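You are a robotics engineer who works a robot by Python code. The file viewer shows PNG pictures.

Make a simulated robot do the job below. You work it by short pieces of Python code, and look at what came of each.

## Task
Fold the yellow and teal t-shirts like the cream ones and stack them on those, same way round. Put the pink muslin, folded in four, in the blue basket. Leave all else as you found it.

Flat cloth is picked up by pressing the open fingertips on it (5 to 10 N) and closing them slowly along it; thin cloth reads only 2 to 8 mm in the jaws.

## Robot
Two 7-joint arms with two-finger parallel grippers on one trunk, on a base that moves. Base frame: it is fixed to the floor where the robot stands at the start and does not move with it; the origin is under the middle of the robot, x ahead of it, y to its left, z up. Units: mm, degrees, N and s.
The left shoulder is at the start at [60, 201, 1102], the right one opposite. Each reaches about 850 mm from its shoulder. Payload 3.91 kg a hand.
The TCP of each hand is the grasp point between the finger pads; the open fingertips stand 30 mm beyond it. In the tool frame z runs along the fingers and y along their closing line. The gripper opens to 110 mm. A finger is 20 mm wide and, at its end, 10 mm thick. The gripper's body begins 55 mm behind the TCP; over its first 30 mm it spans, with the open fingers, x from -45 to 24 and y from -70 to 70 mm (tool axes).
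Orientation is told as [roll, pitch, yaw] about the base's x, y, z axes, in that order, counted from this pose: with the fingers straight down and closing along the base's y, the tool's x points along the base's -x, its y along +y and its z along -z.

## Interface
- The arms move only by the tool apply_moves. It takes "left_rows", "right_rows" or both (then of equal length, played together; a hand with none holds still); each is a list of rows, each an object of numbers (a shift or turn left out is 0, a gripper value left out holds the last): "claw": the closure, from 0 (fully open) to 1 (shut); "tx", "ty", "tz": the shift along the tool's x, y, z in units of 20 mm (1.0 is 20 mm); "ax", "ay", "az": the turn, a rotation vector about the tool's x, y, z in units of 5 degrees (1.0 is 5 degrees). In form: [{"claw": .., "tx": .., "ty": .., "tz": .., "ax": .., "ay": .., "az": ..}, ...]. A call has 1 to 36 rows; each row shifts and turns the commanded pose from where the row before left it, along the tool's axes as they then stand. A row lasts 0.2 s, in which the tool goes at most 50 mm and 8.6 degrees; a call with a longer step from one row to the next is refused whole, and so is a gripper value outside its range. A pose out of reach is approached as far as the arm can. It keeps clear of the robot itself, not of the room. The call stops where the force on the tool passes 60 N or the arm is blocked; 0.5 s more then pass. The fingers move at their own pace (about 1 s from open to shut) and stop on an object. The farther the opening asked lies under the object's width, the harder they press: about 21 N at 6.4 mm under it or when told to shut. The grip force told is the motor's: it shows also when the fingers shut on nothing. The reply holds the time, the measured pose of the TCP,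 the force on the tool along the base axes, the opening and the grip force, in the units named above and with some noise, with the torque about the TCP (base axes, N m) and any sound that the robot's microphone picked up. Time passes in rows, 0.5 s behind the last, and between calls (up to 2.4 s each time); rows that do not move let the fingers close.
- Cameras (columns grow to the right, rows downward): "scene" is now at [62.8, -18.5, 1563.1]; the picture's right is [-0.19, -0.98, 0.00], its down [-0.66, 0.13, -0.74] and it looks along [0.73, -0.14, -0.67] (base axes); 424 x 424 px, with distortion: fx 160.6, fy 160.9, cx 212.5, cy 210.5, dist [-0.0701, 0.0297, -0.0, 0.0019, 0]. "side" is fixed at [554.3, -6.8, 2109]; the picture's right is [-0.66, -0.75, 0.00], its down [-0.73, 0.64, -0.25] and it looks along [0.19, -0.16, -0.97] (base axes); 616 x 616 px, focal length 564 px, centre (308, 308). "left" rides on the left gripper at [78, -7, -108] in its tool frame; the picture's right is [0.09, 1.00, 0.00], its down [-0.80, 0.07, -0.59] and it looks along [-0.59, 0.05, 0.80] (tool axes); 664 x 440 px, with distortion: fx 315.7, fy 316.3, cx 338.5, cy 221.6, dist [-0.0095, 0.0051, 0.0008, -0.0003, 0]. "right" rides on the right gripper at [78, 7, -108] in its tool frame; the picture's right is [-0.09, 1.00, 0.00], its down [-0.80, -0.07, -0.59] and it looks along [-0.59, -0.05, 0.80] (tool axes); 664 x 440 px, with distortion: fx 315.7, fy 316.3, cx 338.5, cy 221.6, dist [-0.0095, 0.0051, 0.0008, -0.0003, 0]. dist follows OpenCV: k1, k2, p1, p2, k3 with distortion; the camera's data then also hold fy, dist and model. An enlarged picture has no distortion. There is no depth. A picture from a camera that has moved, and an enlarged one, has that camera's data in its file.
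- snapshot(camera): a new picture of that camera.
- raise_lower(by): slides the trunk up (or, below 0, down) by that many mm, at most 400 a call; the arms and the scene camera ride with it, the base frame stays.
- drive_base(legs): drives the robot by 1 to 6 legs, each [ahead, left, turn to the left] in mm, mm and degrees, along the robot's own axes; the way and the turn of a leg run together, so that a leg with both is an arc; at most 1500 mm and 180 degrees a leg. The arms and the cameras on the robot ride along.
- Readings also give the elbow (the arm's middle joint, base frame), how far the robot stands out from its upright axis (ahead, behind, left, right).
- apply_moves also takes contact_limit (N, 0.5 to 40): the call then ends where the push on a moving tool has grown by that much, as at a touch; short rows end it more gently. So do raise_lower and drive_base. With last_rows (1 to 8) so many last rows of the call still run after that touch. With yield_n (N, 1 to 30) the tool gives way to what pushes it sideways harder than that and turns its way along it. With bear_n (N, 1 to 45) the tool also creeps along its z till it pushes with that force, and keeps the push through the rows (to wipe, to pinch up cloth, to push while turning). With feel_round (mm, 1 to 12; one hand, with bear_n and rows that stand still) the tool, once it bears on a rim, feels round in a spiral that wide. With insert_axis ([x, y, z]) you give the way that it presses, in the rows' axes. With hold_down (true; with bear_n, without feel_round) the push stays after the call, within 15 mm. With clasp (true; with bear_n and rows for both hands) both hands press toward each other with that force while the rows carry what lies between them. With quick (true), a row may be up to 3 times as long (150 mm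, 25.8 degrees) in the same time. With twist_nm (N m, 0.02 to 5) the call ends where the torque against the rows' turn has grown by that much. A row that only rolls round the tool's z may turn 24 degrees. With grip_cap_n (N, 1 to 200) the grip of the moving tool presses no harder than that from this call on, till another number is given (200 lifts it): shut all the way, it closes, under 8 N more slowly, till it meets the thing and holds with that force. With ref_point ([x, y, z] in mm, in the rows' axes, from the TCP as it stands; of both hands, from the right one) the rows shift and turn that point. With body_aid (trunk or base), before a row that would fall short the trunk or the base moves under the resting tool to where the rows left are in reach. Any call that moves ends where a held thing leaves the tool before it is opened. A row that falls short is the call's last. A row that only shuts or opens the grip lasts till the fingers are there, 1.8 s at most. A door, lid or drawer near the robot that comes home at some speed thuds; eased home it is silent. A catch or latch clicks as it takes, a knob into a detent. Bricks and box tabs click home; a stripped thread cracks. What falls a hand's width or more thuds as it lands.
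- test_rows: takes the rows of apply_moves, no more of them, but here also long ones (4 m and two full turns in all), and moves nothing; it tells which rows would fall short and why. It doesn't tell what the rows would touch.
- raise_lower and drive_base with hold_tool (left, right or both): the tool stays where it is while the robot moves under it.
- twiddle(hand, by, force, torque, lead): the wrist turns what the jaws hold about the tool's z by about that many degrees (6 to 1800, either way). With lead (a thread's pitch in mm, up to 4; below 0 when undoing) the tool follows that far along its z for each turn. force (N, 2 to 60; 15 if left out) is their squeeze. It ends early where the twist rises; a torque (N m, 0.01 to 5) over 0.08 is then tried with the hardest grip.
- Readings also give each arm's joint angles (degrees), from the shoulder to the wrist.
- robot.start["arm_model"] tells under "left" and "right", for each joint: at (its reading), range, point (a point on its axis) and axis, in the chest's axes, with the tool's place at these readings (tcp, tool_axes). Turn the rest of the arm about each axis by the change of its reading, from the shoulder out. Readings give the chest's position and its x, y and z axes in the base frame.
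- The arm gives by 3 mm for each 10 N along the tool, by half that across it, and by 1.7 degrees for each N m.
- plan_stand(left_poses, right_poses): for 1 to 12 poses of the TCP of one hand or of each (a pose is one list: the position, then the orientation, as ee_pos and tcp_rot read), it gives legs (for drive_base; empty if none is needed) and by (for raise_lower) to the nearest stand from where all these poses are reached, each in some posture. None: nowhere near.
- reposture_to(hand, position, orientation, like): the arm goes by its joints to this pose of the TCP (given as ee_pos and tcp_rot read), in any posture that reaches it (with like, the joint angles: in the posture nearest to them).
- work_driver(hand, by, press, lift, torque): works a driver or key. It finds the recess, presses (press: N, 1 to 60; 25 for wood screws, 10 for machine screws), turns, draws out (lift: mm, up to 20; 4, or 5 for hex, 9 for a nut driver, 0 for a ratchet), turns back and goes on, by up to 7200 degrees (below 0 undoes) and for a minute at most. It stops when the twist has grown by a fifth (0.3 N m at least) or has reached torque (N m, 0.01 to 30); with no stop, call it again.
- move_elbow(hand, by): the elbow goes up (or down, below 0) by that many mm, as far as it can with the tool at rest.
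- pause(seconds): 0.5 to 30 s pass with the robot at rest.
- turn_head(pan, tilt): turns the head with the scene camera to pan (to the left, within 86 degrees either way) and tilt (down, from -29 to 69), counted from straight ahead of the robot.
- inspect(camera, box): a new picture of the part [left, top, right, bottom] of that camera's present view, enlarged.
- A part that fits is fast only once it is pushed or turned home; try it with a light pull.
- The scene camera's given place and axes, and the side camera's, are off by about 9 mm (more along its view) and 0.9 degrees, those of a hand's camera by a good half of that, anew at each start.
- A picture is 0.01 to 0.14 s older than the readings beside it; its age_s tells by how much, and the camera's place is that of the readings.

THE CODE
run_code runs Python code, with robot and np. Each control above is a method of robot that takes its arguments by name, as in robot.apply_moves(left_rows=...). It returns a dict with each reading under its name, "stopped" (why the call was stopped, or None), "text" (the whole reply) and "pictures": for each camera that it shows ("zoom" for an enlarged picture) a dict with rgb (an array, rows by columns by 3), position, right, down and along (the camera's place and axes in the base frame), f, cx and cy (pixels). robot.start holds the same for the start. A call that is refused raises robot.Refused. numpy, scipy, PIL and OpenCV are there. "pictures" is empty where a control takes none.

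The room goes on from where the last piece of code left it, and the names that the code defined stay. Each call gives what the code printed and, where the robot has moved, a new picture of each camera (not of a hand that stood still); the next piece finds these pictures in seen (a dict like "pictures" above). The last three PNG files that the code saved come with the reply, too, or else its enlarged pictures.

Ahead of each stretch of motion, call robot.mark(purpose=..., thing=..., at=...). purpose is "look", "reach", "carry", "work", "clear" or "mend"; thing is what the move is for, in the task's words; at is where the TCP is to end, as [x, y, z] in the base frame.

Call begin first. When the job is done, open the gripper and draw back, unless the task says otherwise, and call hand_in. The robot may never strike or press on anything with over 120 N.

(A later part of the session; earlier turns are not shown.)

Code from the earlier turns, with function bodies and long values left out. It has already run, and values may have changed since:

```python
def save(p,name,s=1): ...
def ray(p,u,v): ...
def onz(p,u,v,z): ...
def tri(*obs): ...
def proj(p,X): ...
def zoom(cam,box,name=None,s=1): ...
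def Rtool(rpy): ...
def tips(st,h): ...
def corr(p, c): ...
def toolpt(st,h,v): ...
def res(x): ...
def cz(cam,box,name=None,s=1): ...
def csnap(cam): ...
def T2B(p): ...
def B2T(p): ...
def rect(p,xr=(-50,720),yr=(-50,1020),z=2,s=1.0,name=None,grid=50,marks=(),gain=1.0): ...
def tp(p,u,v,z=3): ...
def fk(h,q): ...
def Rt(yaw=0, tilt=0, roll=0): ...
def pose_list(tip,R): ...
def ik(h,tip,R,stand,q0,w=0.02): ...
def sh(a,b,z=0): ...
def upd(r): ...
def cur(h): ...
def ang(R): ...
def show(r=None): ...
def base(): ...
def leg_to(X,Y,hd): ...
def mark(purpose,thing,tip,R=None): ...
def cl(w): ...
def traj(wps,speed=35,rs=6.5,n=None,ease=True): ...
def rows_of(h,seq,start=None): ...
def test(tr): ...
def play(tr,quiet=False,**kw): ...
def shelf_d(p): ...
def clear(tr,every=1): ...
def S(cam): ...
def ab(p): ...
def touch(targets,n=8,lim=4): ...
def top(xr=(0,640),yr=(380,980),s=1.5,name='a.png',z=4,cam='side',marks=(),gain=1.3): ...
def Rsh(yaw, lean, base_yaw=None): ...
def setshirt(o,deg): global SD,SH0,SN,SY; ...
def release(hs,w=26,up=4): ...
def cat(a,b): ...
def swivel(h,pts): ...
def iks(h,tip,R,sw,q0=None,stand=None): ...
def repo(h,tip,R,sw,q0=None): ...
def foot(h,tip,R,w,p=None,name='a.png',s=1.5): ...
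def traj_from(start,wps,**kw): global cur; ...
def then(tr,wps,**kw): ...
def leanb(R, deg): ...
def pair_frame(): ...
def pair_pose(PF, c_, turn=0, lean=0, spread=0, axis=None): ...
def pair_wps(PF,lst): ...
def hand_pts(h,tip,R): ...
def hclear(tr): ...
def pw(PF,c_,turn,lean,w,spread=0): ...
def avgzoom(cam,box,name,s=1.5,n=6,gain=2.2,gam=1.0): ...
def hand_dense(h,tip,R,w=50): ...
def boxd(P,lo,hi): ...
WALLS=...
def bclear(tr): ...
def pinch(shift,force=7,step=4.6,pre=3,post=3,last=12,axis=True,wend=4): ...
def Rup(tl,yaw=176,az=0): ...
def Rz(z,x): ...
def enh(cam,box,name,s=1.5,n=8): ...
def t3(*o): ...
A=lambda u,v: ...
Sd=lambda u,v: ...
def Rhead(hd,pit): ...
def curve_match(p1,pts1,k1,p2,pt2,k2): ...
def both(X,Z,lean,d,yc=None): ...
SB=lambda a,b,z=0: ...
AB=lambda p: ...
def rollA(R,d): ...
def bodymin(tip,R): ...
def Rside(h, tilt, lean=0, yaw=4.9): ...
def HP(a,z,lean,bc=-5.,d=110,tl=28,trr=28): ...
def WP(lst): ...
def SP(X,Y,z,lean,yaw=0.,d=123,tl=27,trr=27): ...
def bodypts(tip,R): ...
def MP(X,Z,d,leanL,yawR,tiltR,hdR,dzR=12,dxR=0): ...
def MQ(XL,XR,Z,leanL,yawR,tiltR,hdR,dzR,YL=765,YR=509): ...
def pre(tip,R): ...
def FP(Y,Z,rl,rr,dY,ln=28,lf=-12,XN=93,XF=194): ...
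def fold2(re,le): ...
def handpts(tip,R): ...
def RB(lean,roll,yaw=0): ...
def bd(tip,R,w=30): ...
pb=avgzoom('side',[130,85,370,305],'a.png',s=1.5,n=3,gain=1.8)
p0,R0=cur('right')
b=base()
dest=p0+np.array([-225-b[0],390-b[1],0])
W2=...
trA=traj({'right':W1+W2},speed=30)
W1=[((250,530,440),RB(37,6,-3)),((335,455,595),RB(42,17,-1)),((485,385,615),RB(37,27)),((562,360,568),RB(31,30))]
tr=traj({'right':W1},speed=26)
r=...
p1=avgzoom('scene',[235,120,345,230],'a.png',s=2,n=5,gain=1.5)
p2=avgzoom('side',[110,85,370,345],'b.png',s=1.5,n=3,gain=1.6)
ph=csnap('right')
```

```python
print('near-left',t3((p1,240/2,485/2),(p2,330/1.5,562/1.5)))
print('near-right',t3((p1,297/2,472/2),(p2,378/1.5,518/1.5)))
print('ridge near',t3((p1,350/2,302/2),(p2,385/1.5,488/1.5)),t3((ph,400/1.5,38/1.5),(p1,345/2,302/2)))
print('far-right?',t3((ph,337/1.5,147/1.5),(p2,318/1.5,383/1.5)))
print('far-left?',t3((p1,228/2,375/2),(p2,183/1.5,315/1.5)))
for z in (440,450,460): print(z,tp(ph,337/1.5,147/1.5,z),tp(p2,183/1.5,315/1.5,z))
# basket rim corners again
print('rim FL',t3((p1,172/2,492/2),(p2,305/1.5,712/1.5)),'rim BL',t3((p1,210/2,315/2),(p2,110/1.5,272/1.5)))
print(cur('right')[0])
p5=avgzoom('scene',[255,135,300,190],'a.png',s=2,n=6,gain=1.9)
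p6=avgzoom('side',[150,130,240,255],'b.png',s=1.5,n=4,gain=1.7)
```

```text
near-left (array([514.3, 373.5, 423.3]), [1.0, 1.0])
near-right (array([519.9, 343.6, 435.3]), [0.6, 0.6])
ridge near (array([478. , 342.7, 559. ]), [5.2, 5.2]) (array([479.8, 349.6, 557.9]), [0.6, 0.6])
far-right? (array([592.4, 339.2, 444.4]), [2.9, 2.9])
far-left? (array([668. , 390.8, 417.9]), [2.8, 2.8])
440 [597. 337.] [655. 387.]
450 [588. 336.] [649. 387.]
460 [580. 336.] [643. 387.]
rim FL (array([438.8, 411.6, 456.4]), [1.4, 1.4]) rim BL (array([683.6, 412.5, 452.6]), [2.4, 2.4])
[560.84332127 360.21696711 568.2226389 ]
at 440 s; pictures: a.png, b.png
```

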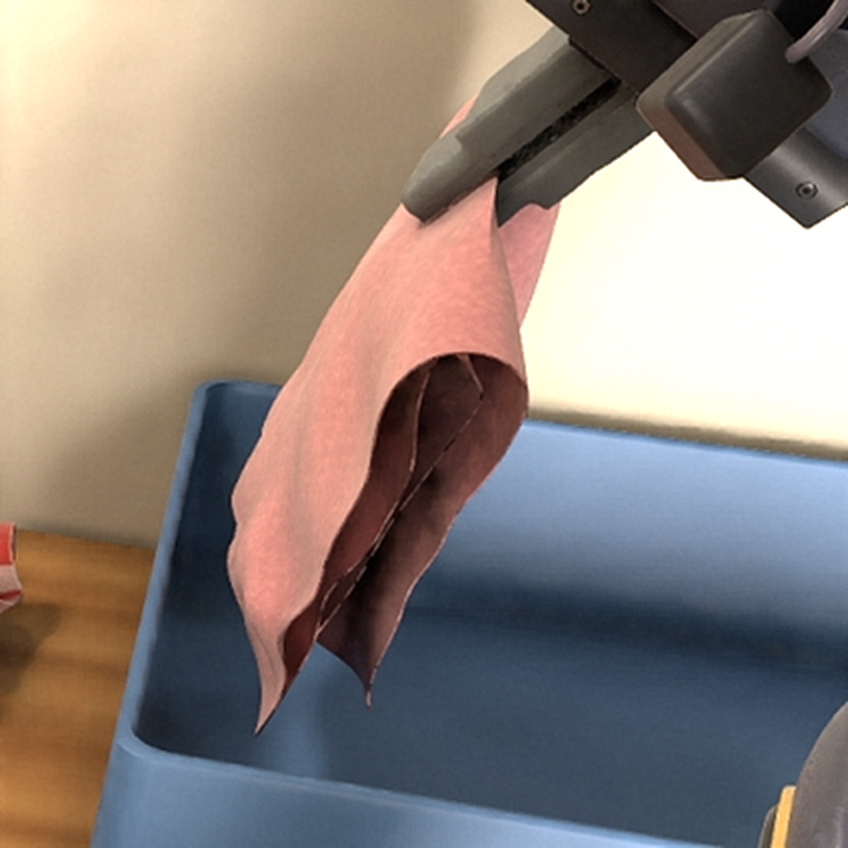

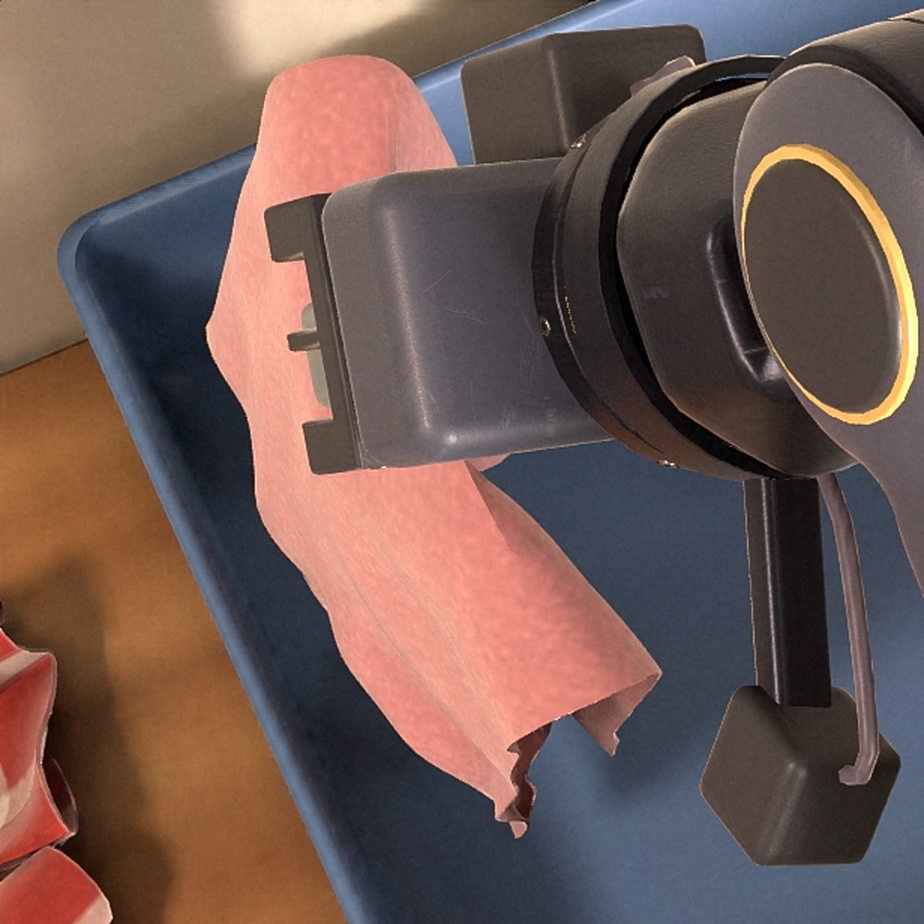

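```python
W2=[((563,368,542),RB(31,29)),((564,356,522),RB(31,27)),((565,315,513),RB(30,21)),((566,266,501),RB(29,17))]
W3=[((567,232,472),RB(28,15)),((568,212,444),RB(27,14)),((568,200,428),RB(26,14))]
trA=traj({'right':W2+W3},speed=12);test(trA);bclear(trA)
print(bd((568,200,428),RB(26,14)),bd((568,200,428),RB(26,14),40))
tr=traj({'right':W2},speed=11)
mark('carry','pink muslin',W3[-1][0],W3[-1][1])
if test(tr): r=play(tr)
p1=avgzoom('scene',[250,130,330,215],'a.png',s=2,n=5,gain=1.8)
p2=avgzoom('side',[130,85,370,305],'b.png',s=1.5,n=3,gain=1.7)
ph=csnap('right');ph2=dict(ph);ph2['rgb']=np.clip(ph['rgb']*1.7,0,255).astype(np.uint8);save(ph2,'c.png',1.5)
```

```text
23 rows: every row is in reach
right basket 17.0 at 22 shelf 31.0 at 22
[30, 96, 19, 168, 25] [30, 96, 19, 168, 23]
16 rows: every row is in reach
t 443.6 stopped None []
  left tip [ 94.8 802.4 190. ] ytr [ 2.8 25.8 10.1] F [ 0.3  0.4 -0.3] w 49.9 g 0.0 elb [-143.  674.  667.] q [-34.  34. -39. 122.  42.   4. -66.]
  right tip [566.  265.1 500.7] ytr [-9.2 27.8 19.4] F [ 0.1  0.3 -0.7] w 2.7 g 18.6 elb [152. 260. 617.] q [  3.  37. -54.  34.  37.  78.  -6.]
at 444 s; pictures: scene, right, side, a.png, b.png, c.png
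```

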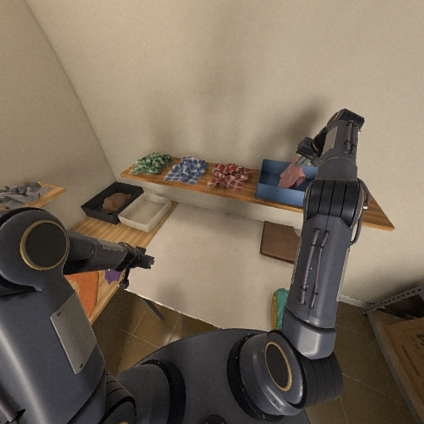

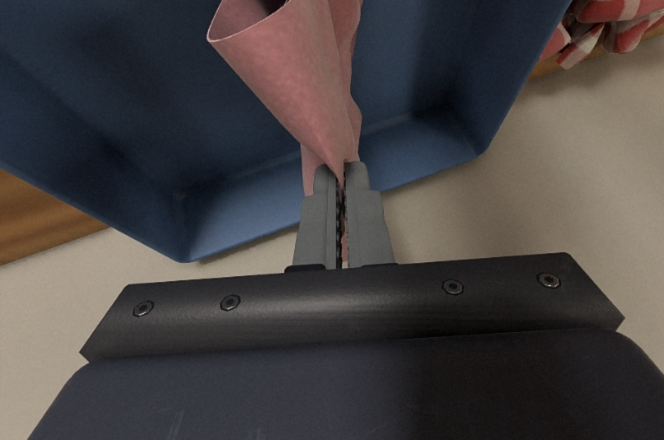

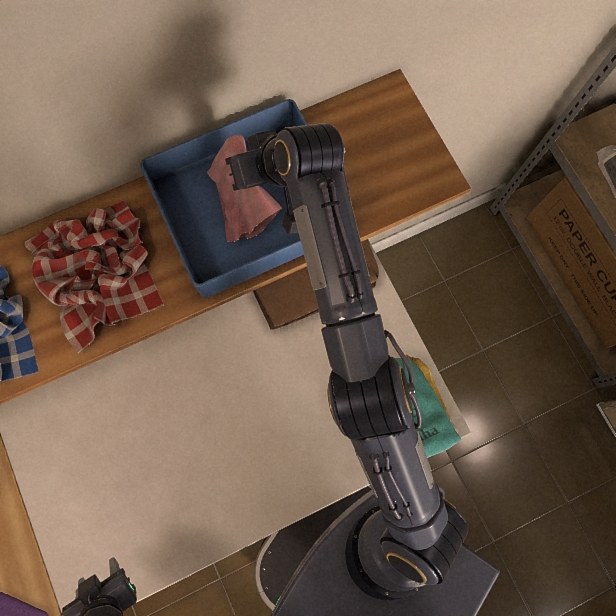

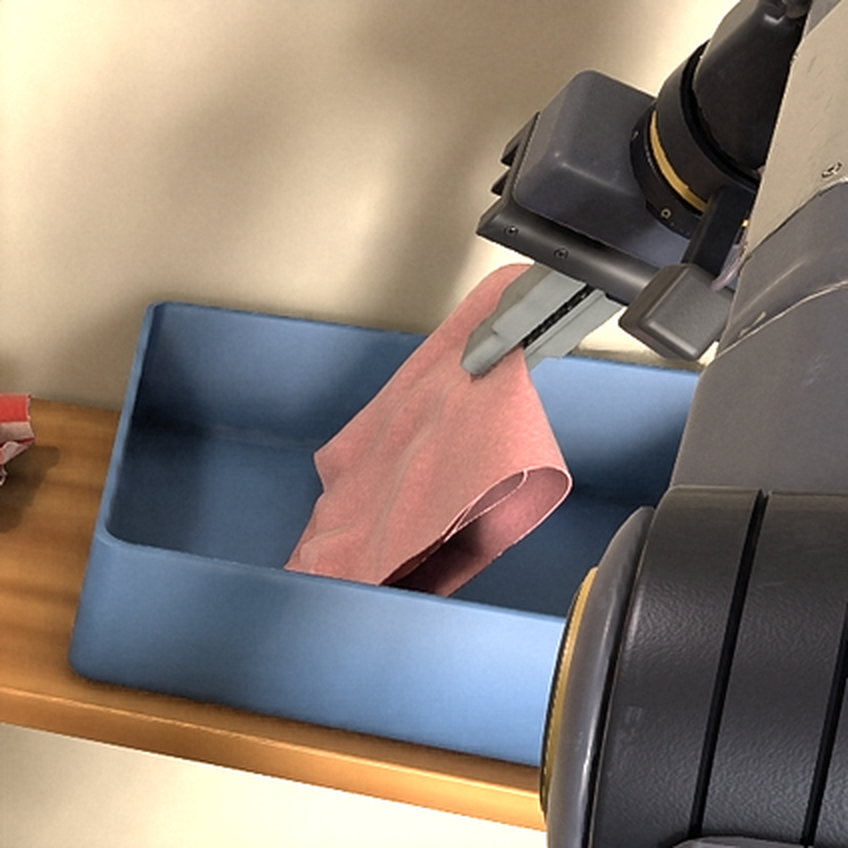

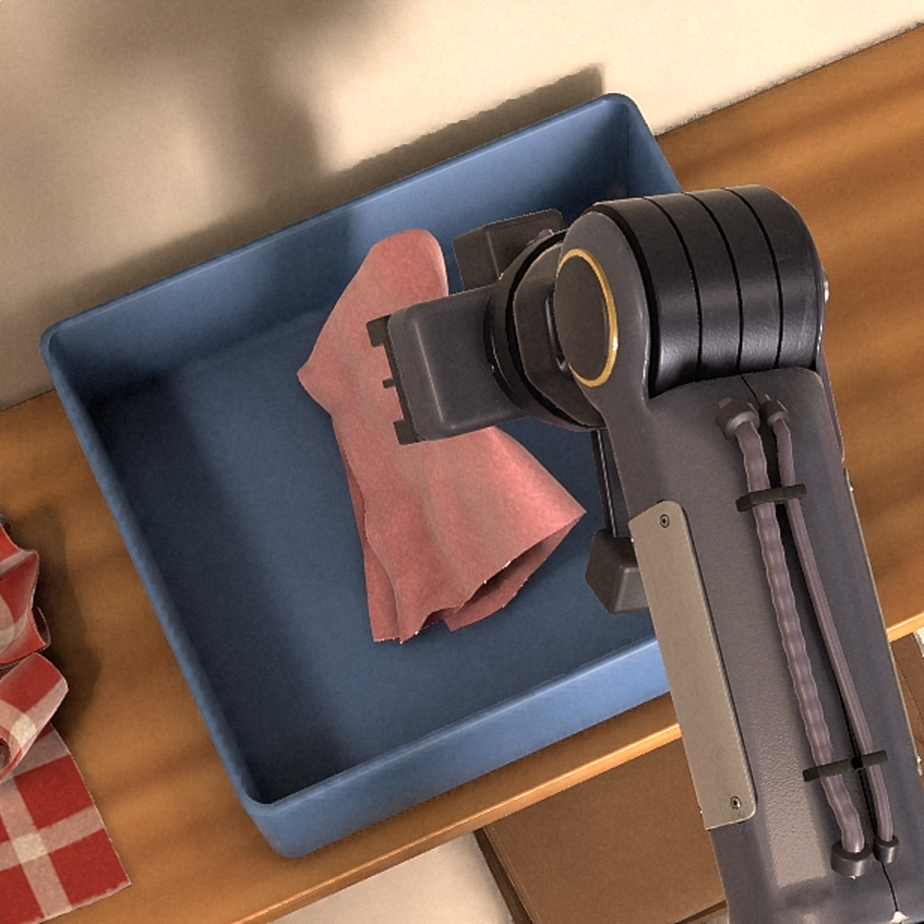

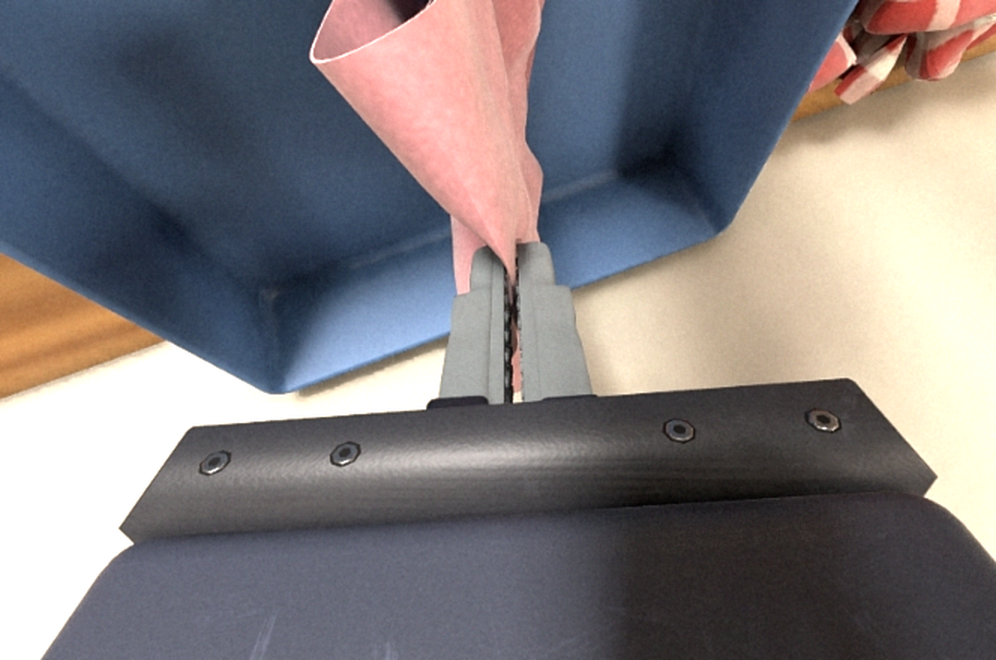

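```python
s=1.5
for n,(u,v) in dict(nearL=(375,641),near2=(403,641),near3=(452,630),under=(505,605),farL=(299,373),mid=(340,440)).items():
    print(n,tp(p2,u/s,v/s,394),tp(p2,u/s,v/s,410))
print('farL',t3((p1,314/2,457/2),(p2,299/s,373/s)))
print('ridge near',t3((p1,572/2,482/2),(p2,586/s,513/s)),t3((ph,312/1.5,60/1.5),(p2,586/s,513/s)))
print('ridge far',t3((p1,515/2,265/2),(p2,418/s,230/s)))
print('floor corner BR',t3((ph,270/1.5,293/1.5),(pb,622/1.5,192/1.5)))
print('floor corner BL',t3((ph,690/1.5,163/1.5),(pb,92/1.5,400/1.5)))
p6=avgzoom('side',[195,130,295,250],'a.png',s=1.5,n=5,gain=1.7)
```

```text
nearL [511. 333.] [504. 333.]
near2 [505. 321.] [499. 322.]
near3 [501. 299.] [494. 300.]
under [501. 272.] [495. 273.]
farL [649. 312.] [640. 313.]
mid [609. 308.] [601. 309.]
farL (array([646.3, 313.1, 399.6]), [1.1, 1.1])
ridge near (array([486.9, 234.4, 489.8]), [0.8, 0.8]) (array([485. , 234.6, 493.7]), [0.4, 0.4])
ridge far (array([617.8, 254.3, 523.4]), [5.9, 5.9])
floor corner BR (array([671.7, 135.6, 394.3]), [2.2, 2.2])
floor corner BL (array([663.7, 405.5, 414.2]), [2.6, 2.6])
at 444 s; pictures: a.png
```

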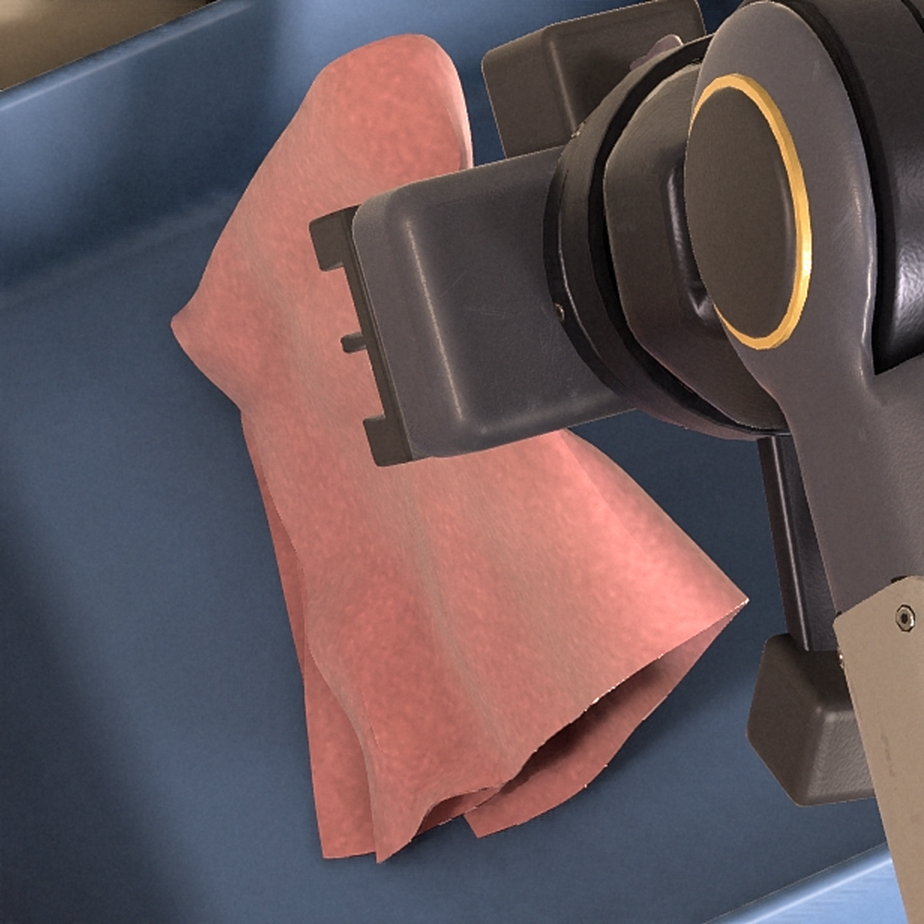

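```python
W3=[((567,230,481),RB(28,16)),((568,204,453),RB(26,14)),((568,191,423),RB(24,13))]
print(bd((568,191,423),RB(24,13),4),bd((568,191,423),RB(24,13),26))
tr=traj({'right':W3},speed=11);bclear({'right':[(t,R,26) for t,R,w in tr['right']]})
mark('carry','pink muslin',W3[-1][0],W3[-1][1])
if test(tr): r=play(tr)
p1=avgzoom('scene',[250,130,330,215],'a.png',s=2,n=5,gain=1.8)
p2=avgzoom('side',[130,85,370,305],'b.png',s=1.5,n=3,gain=1.7)
ph=csnap('right');ph2=dict(ph);ph2['rgb']=np.clip(ph['rgb']*1.4,0,255).astype(np.uint8);save(ph2,'c.png',1.5)
```

```text
[30, 96, 20, 175, 23] [30, 96, 20, 175, 21]
right basket 20.0 at 12 shelf 30.0 at 12
13 rows: every row is in reach
t 446.9 stopped None []
  left tip [ 94.9 802.2 190.1] ytr [ 2.7 25.8 10.1] F [ 0.5  0.2 -0.4] w 49.9 g 0.1 elb [-143.  674.  667.] q [-34.  34. -39. 122.  42.   4. -66.]
  right tip [567.5 191.  422.6] ytr [-5.9 23.6 14. ] F [ 0.4  0.5 -0.2] w 2.7 g 18.3 elb [172. 237. 597.] q [ 13.  39. -52.  38.  37.  77. -16.]
at 447 s; pictures: scene, right, side, a.png, b.png, c.png
```

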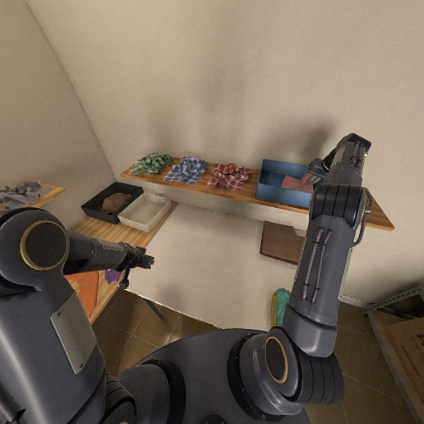

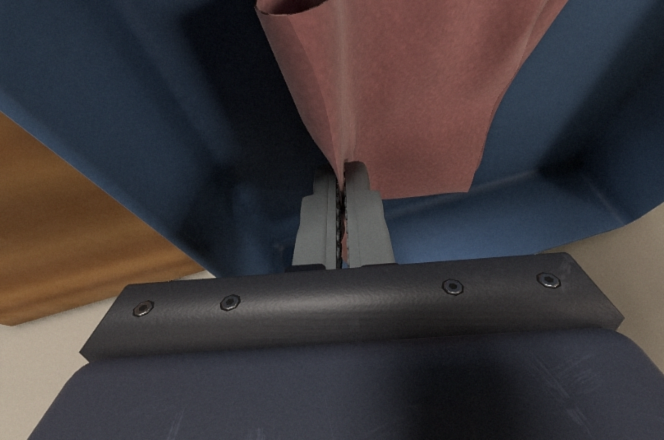

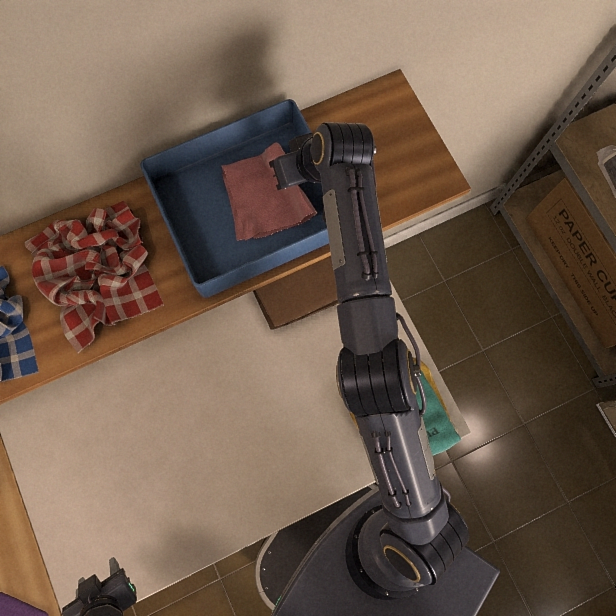

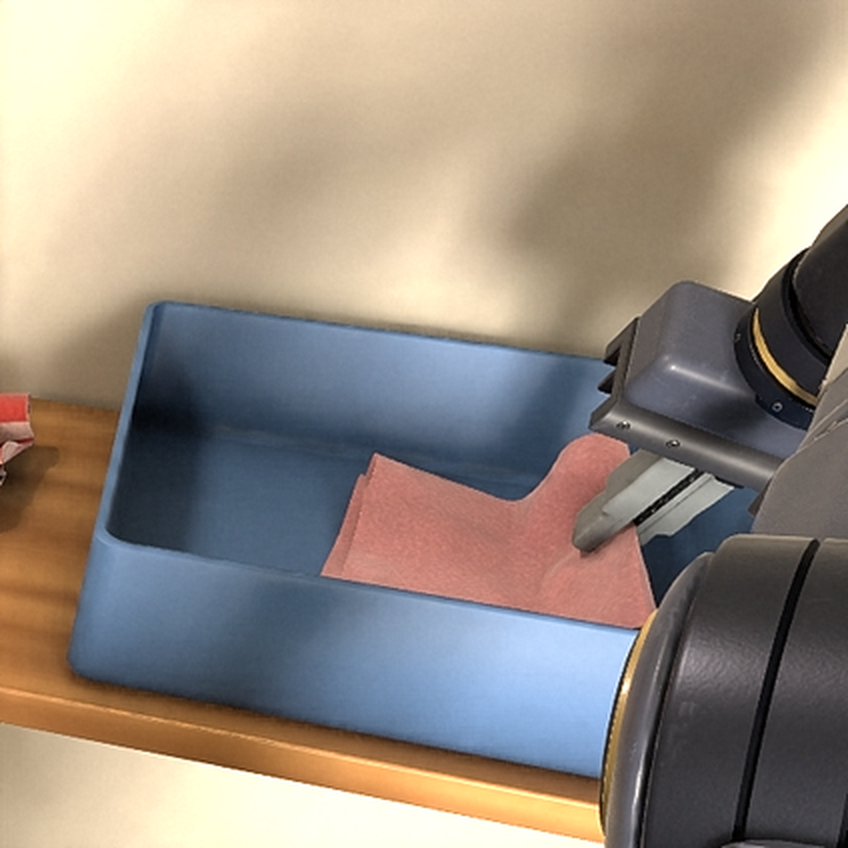

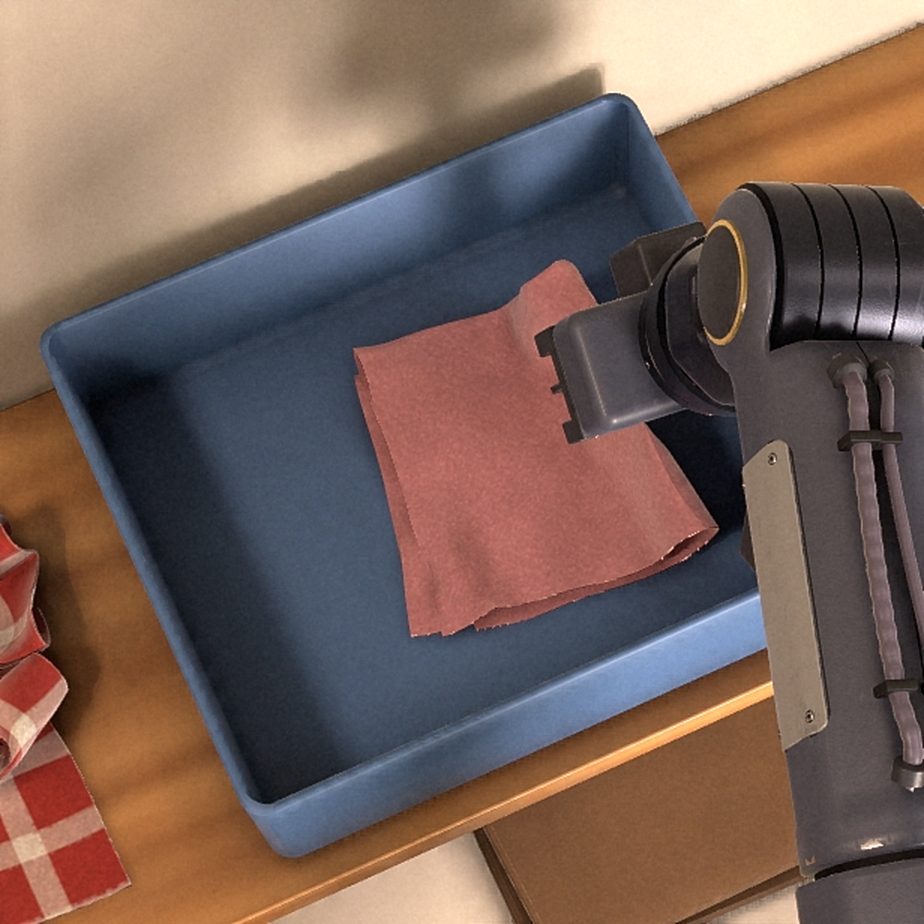

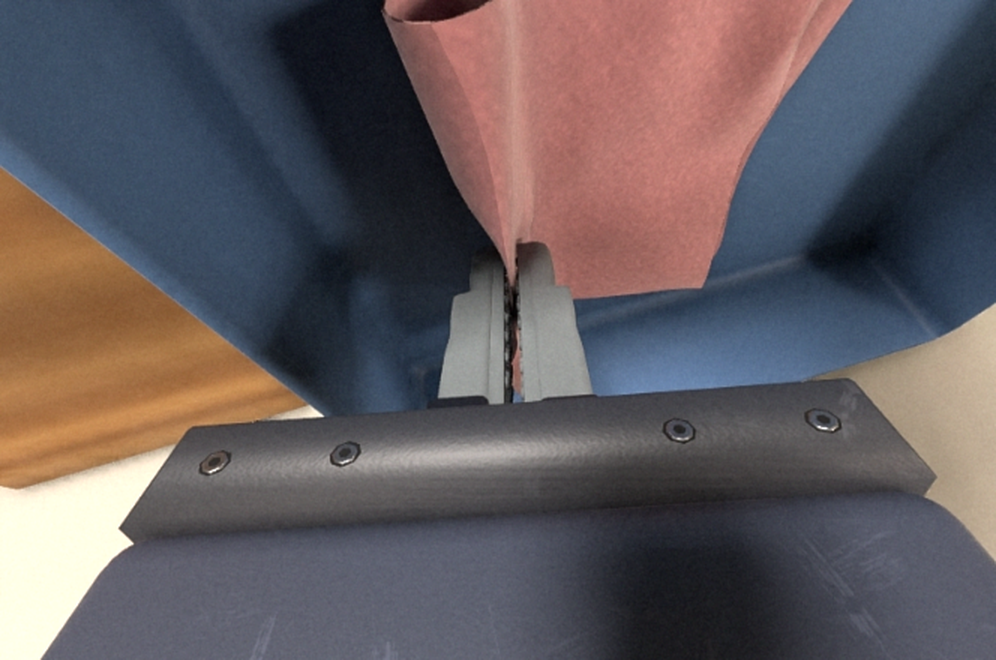

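```python
p0,R0=cur('right')
R1=RB(24,13)
seq=[(p0,R0,26),(p0,R0,26),(p0,R0,26)]
tr2=traj({'right':[((563,181,452),R1,26),((545,176,505),RB(27,11),26),((455,200,560),RB(38,5),50)]},speed=20)
tr={'right':seq+tr2['right']}
bclear(tr)
mark('clear','pink muslin',(455,200,560),RB(38,5))
if test(tr): r=play(tr)
p1=avgzoom('scene',[250,130,340,215],'a.png',s=2,n=5,gain=1.8)
p2=avgzoom('side',[130,85,370,305],'b.png',s=1.5,n=3,gain=1.7)
ph=csnap('right');ph2=dict(ph);ph2['rgb']=np.clip(ph['rgb']*1.4,0,255).astype(np.uint8);save(ph2,'c.png',1.5)
```

```text
right basket 17.0 at 4 shelf 30.0 at 0
15 rows: every row is in reach
t 450.9 stopped None []
  left tip [ 95.  802.7 189.9] ytr [ 2.8 25.8 10.1] F [ 0.5  0.1 -0.4] w 49.9 g 0.1 elb [-143.  674.  667.] q [-33.  34. -39. 122.  42.   4. -66.]
  right tip [455.5 199.5 561.1] ytr [-3.8 37.6  6.2] F [ 0.2  0.5 -0.7] w 49.5 g 0.1 elb [  3. 209. 694.] q [-42.  11. -78.  66.   2.  62.  -4.]
at 451 s; pictures: scene, right, side, a.png, b.png, c.png
```

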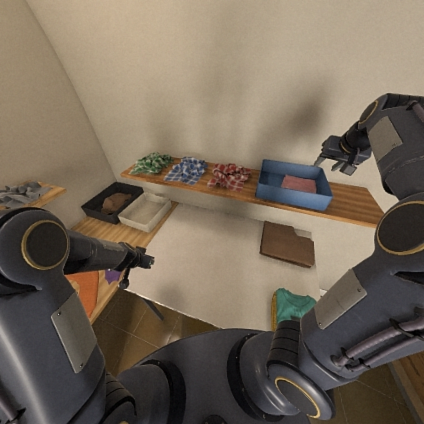

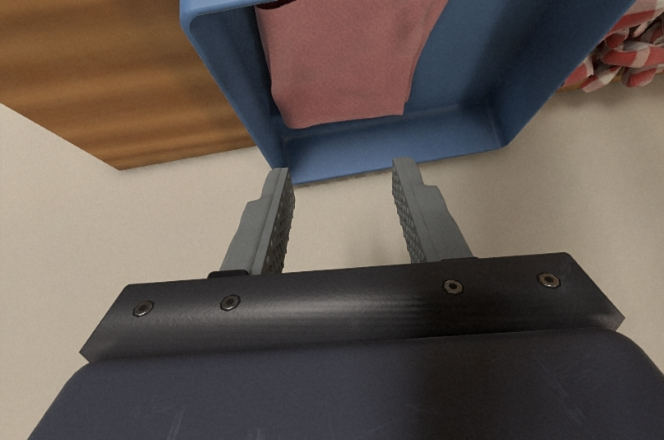

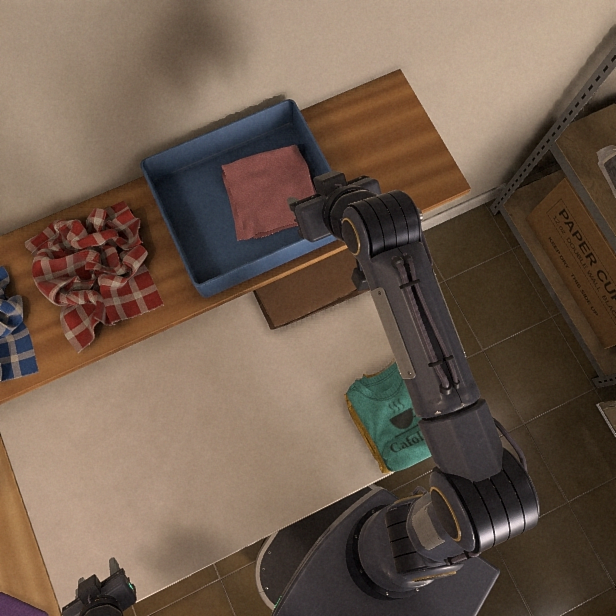

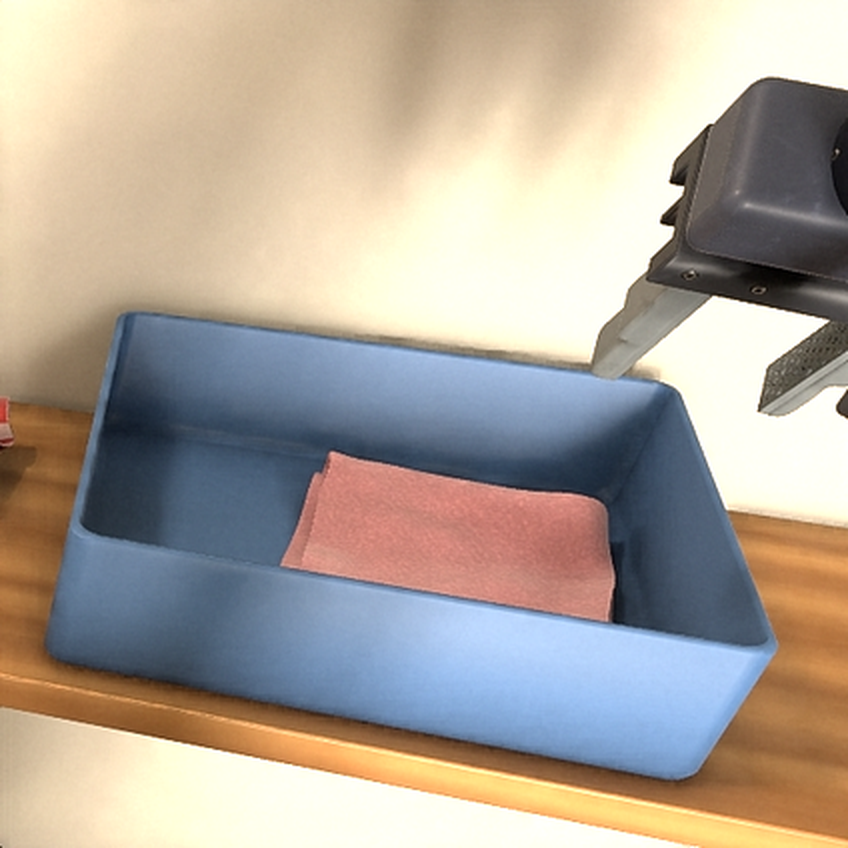

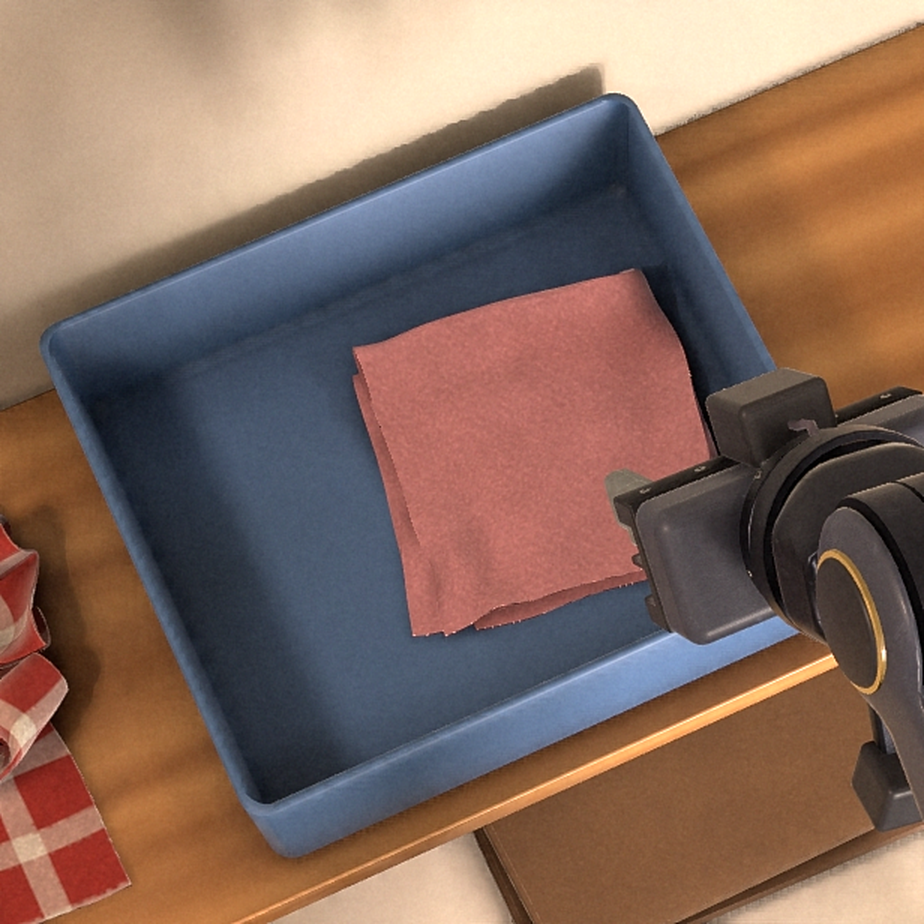

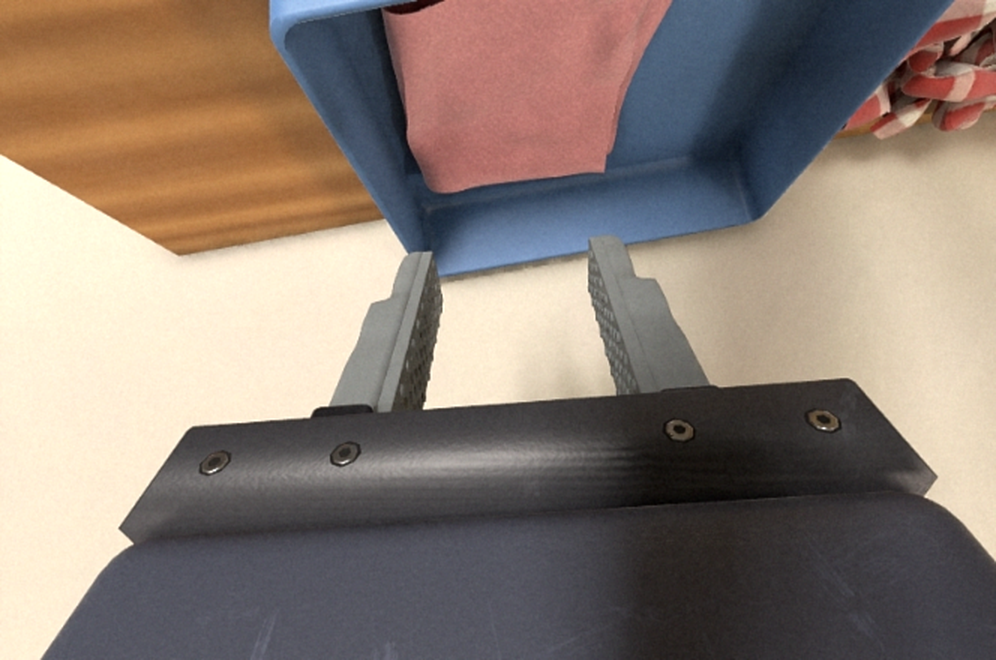

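```python
tr=traj({'right':[((375,265,555),RB(42,3),110),((285,380,490),RB(44,0),110)]},speed=32)
pL,RL=cur('left')
tr['left']=[(pL,RL,110) for _ in tr['right']]
clear({'right':tr['right']});bclear({'right':tr['right']})
mark('clear','pink muslin',(285,380,490),RB(44,0))
if test(tr): r=play(tr)
p2=avgzoom('side',[130,85,370,305],'b.png',s=1.5,n=3,gain=1.7)
s=1.5
now=robot.snapshot(camera='side')['pictures']['side']['rgb'];st=robot.start['pictures']['side']['rgb']
from PIL import Image
Image.fromarray(np.hstack([st,now])).resize((1848,924),Image.LANCZOS).save('c.png')
p1=avgzoom('side',[330,340,480,490],'a.png',s=1.5,n=4,gain=1.5)
```

```text
right wrist-shelf 380 forearm-shelf 380 ik err 0.0 q end [-57.  -8. -28. 109. -62.  70.  70.] elbow [-24. 104. 669.] wrist [122. 380. 659.]
right basket 91.0 at 0 shelf 165.0 at 2
11 rows: every row is in reach
t 454.4 stopped None []
  left tip [ 94.4 804.  189.6] ytr [ 2.8 25.6 10.1] F [ 0.6  0.3 -0.5] w 109.6 g 0.1 elb [-141.  674.  667.] q [-33.  34. -39. 121.  42.   5. -66.]
  right tip [284.6 379.9 491.3] ytr [-0.1 44.1  0.1] F [ 0.4  0.5 -0.5] w 110.0 g 0.1 elb [-17.  99. 666.] q [-62.  -9. -31. 110. -63.  72.  71.]
at 454 s; pictures: scene, right, left, side, b.png, c.png, a.png
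```

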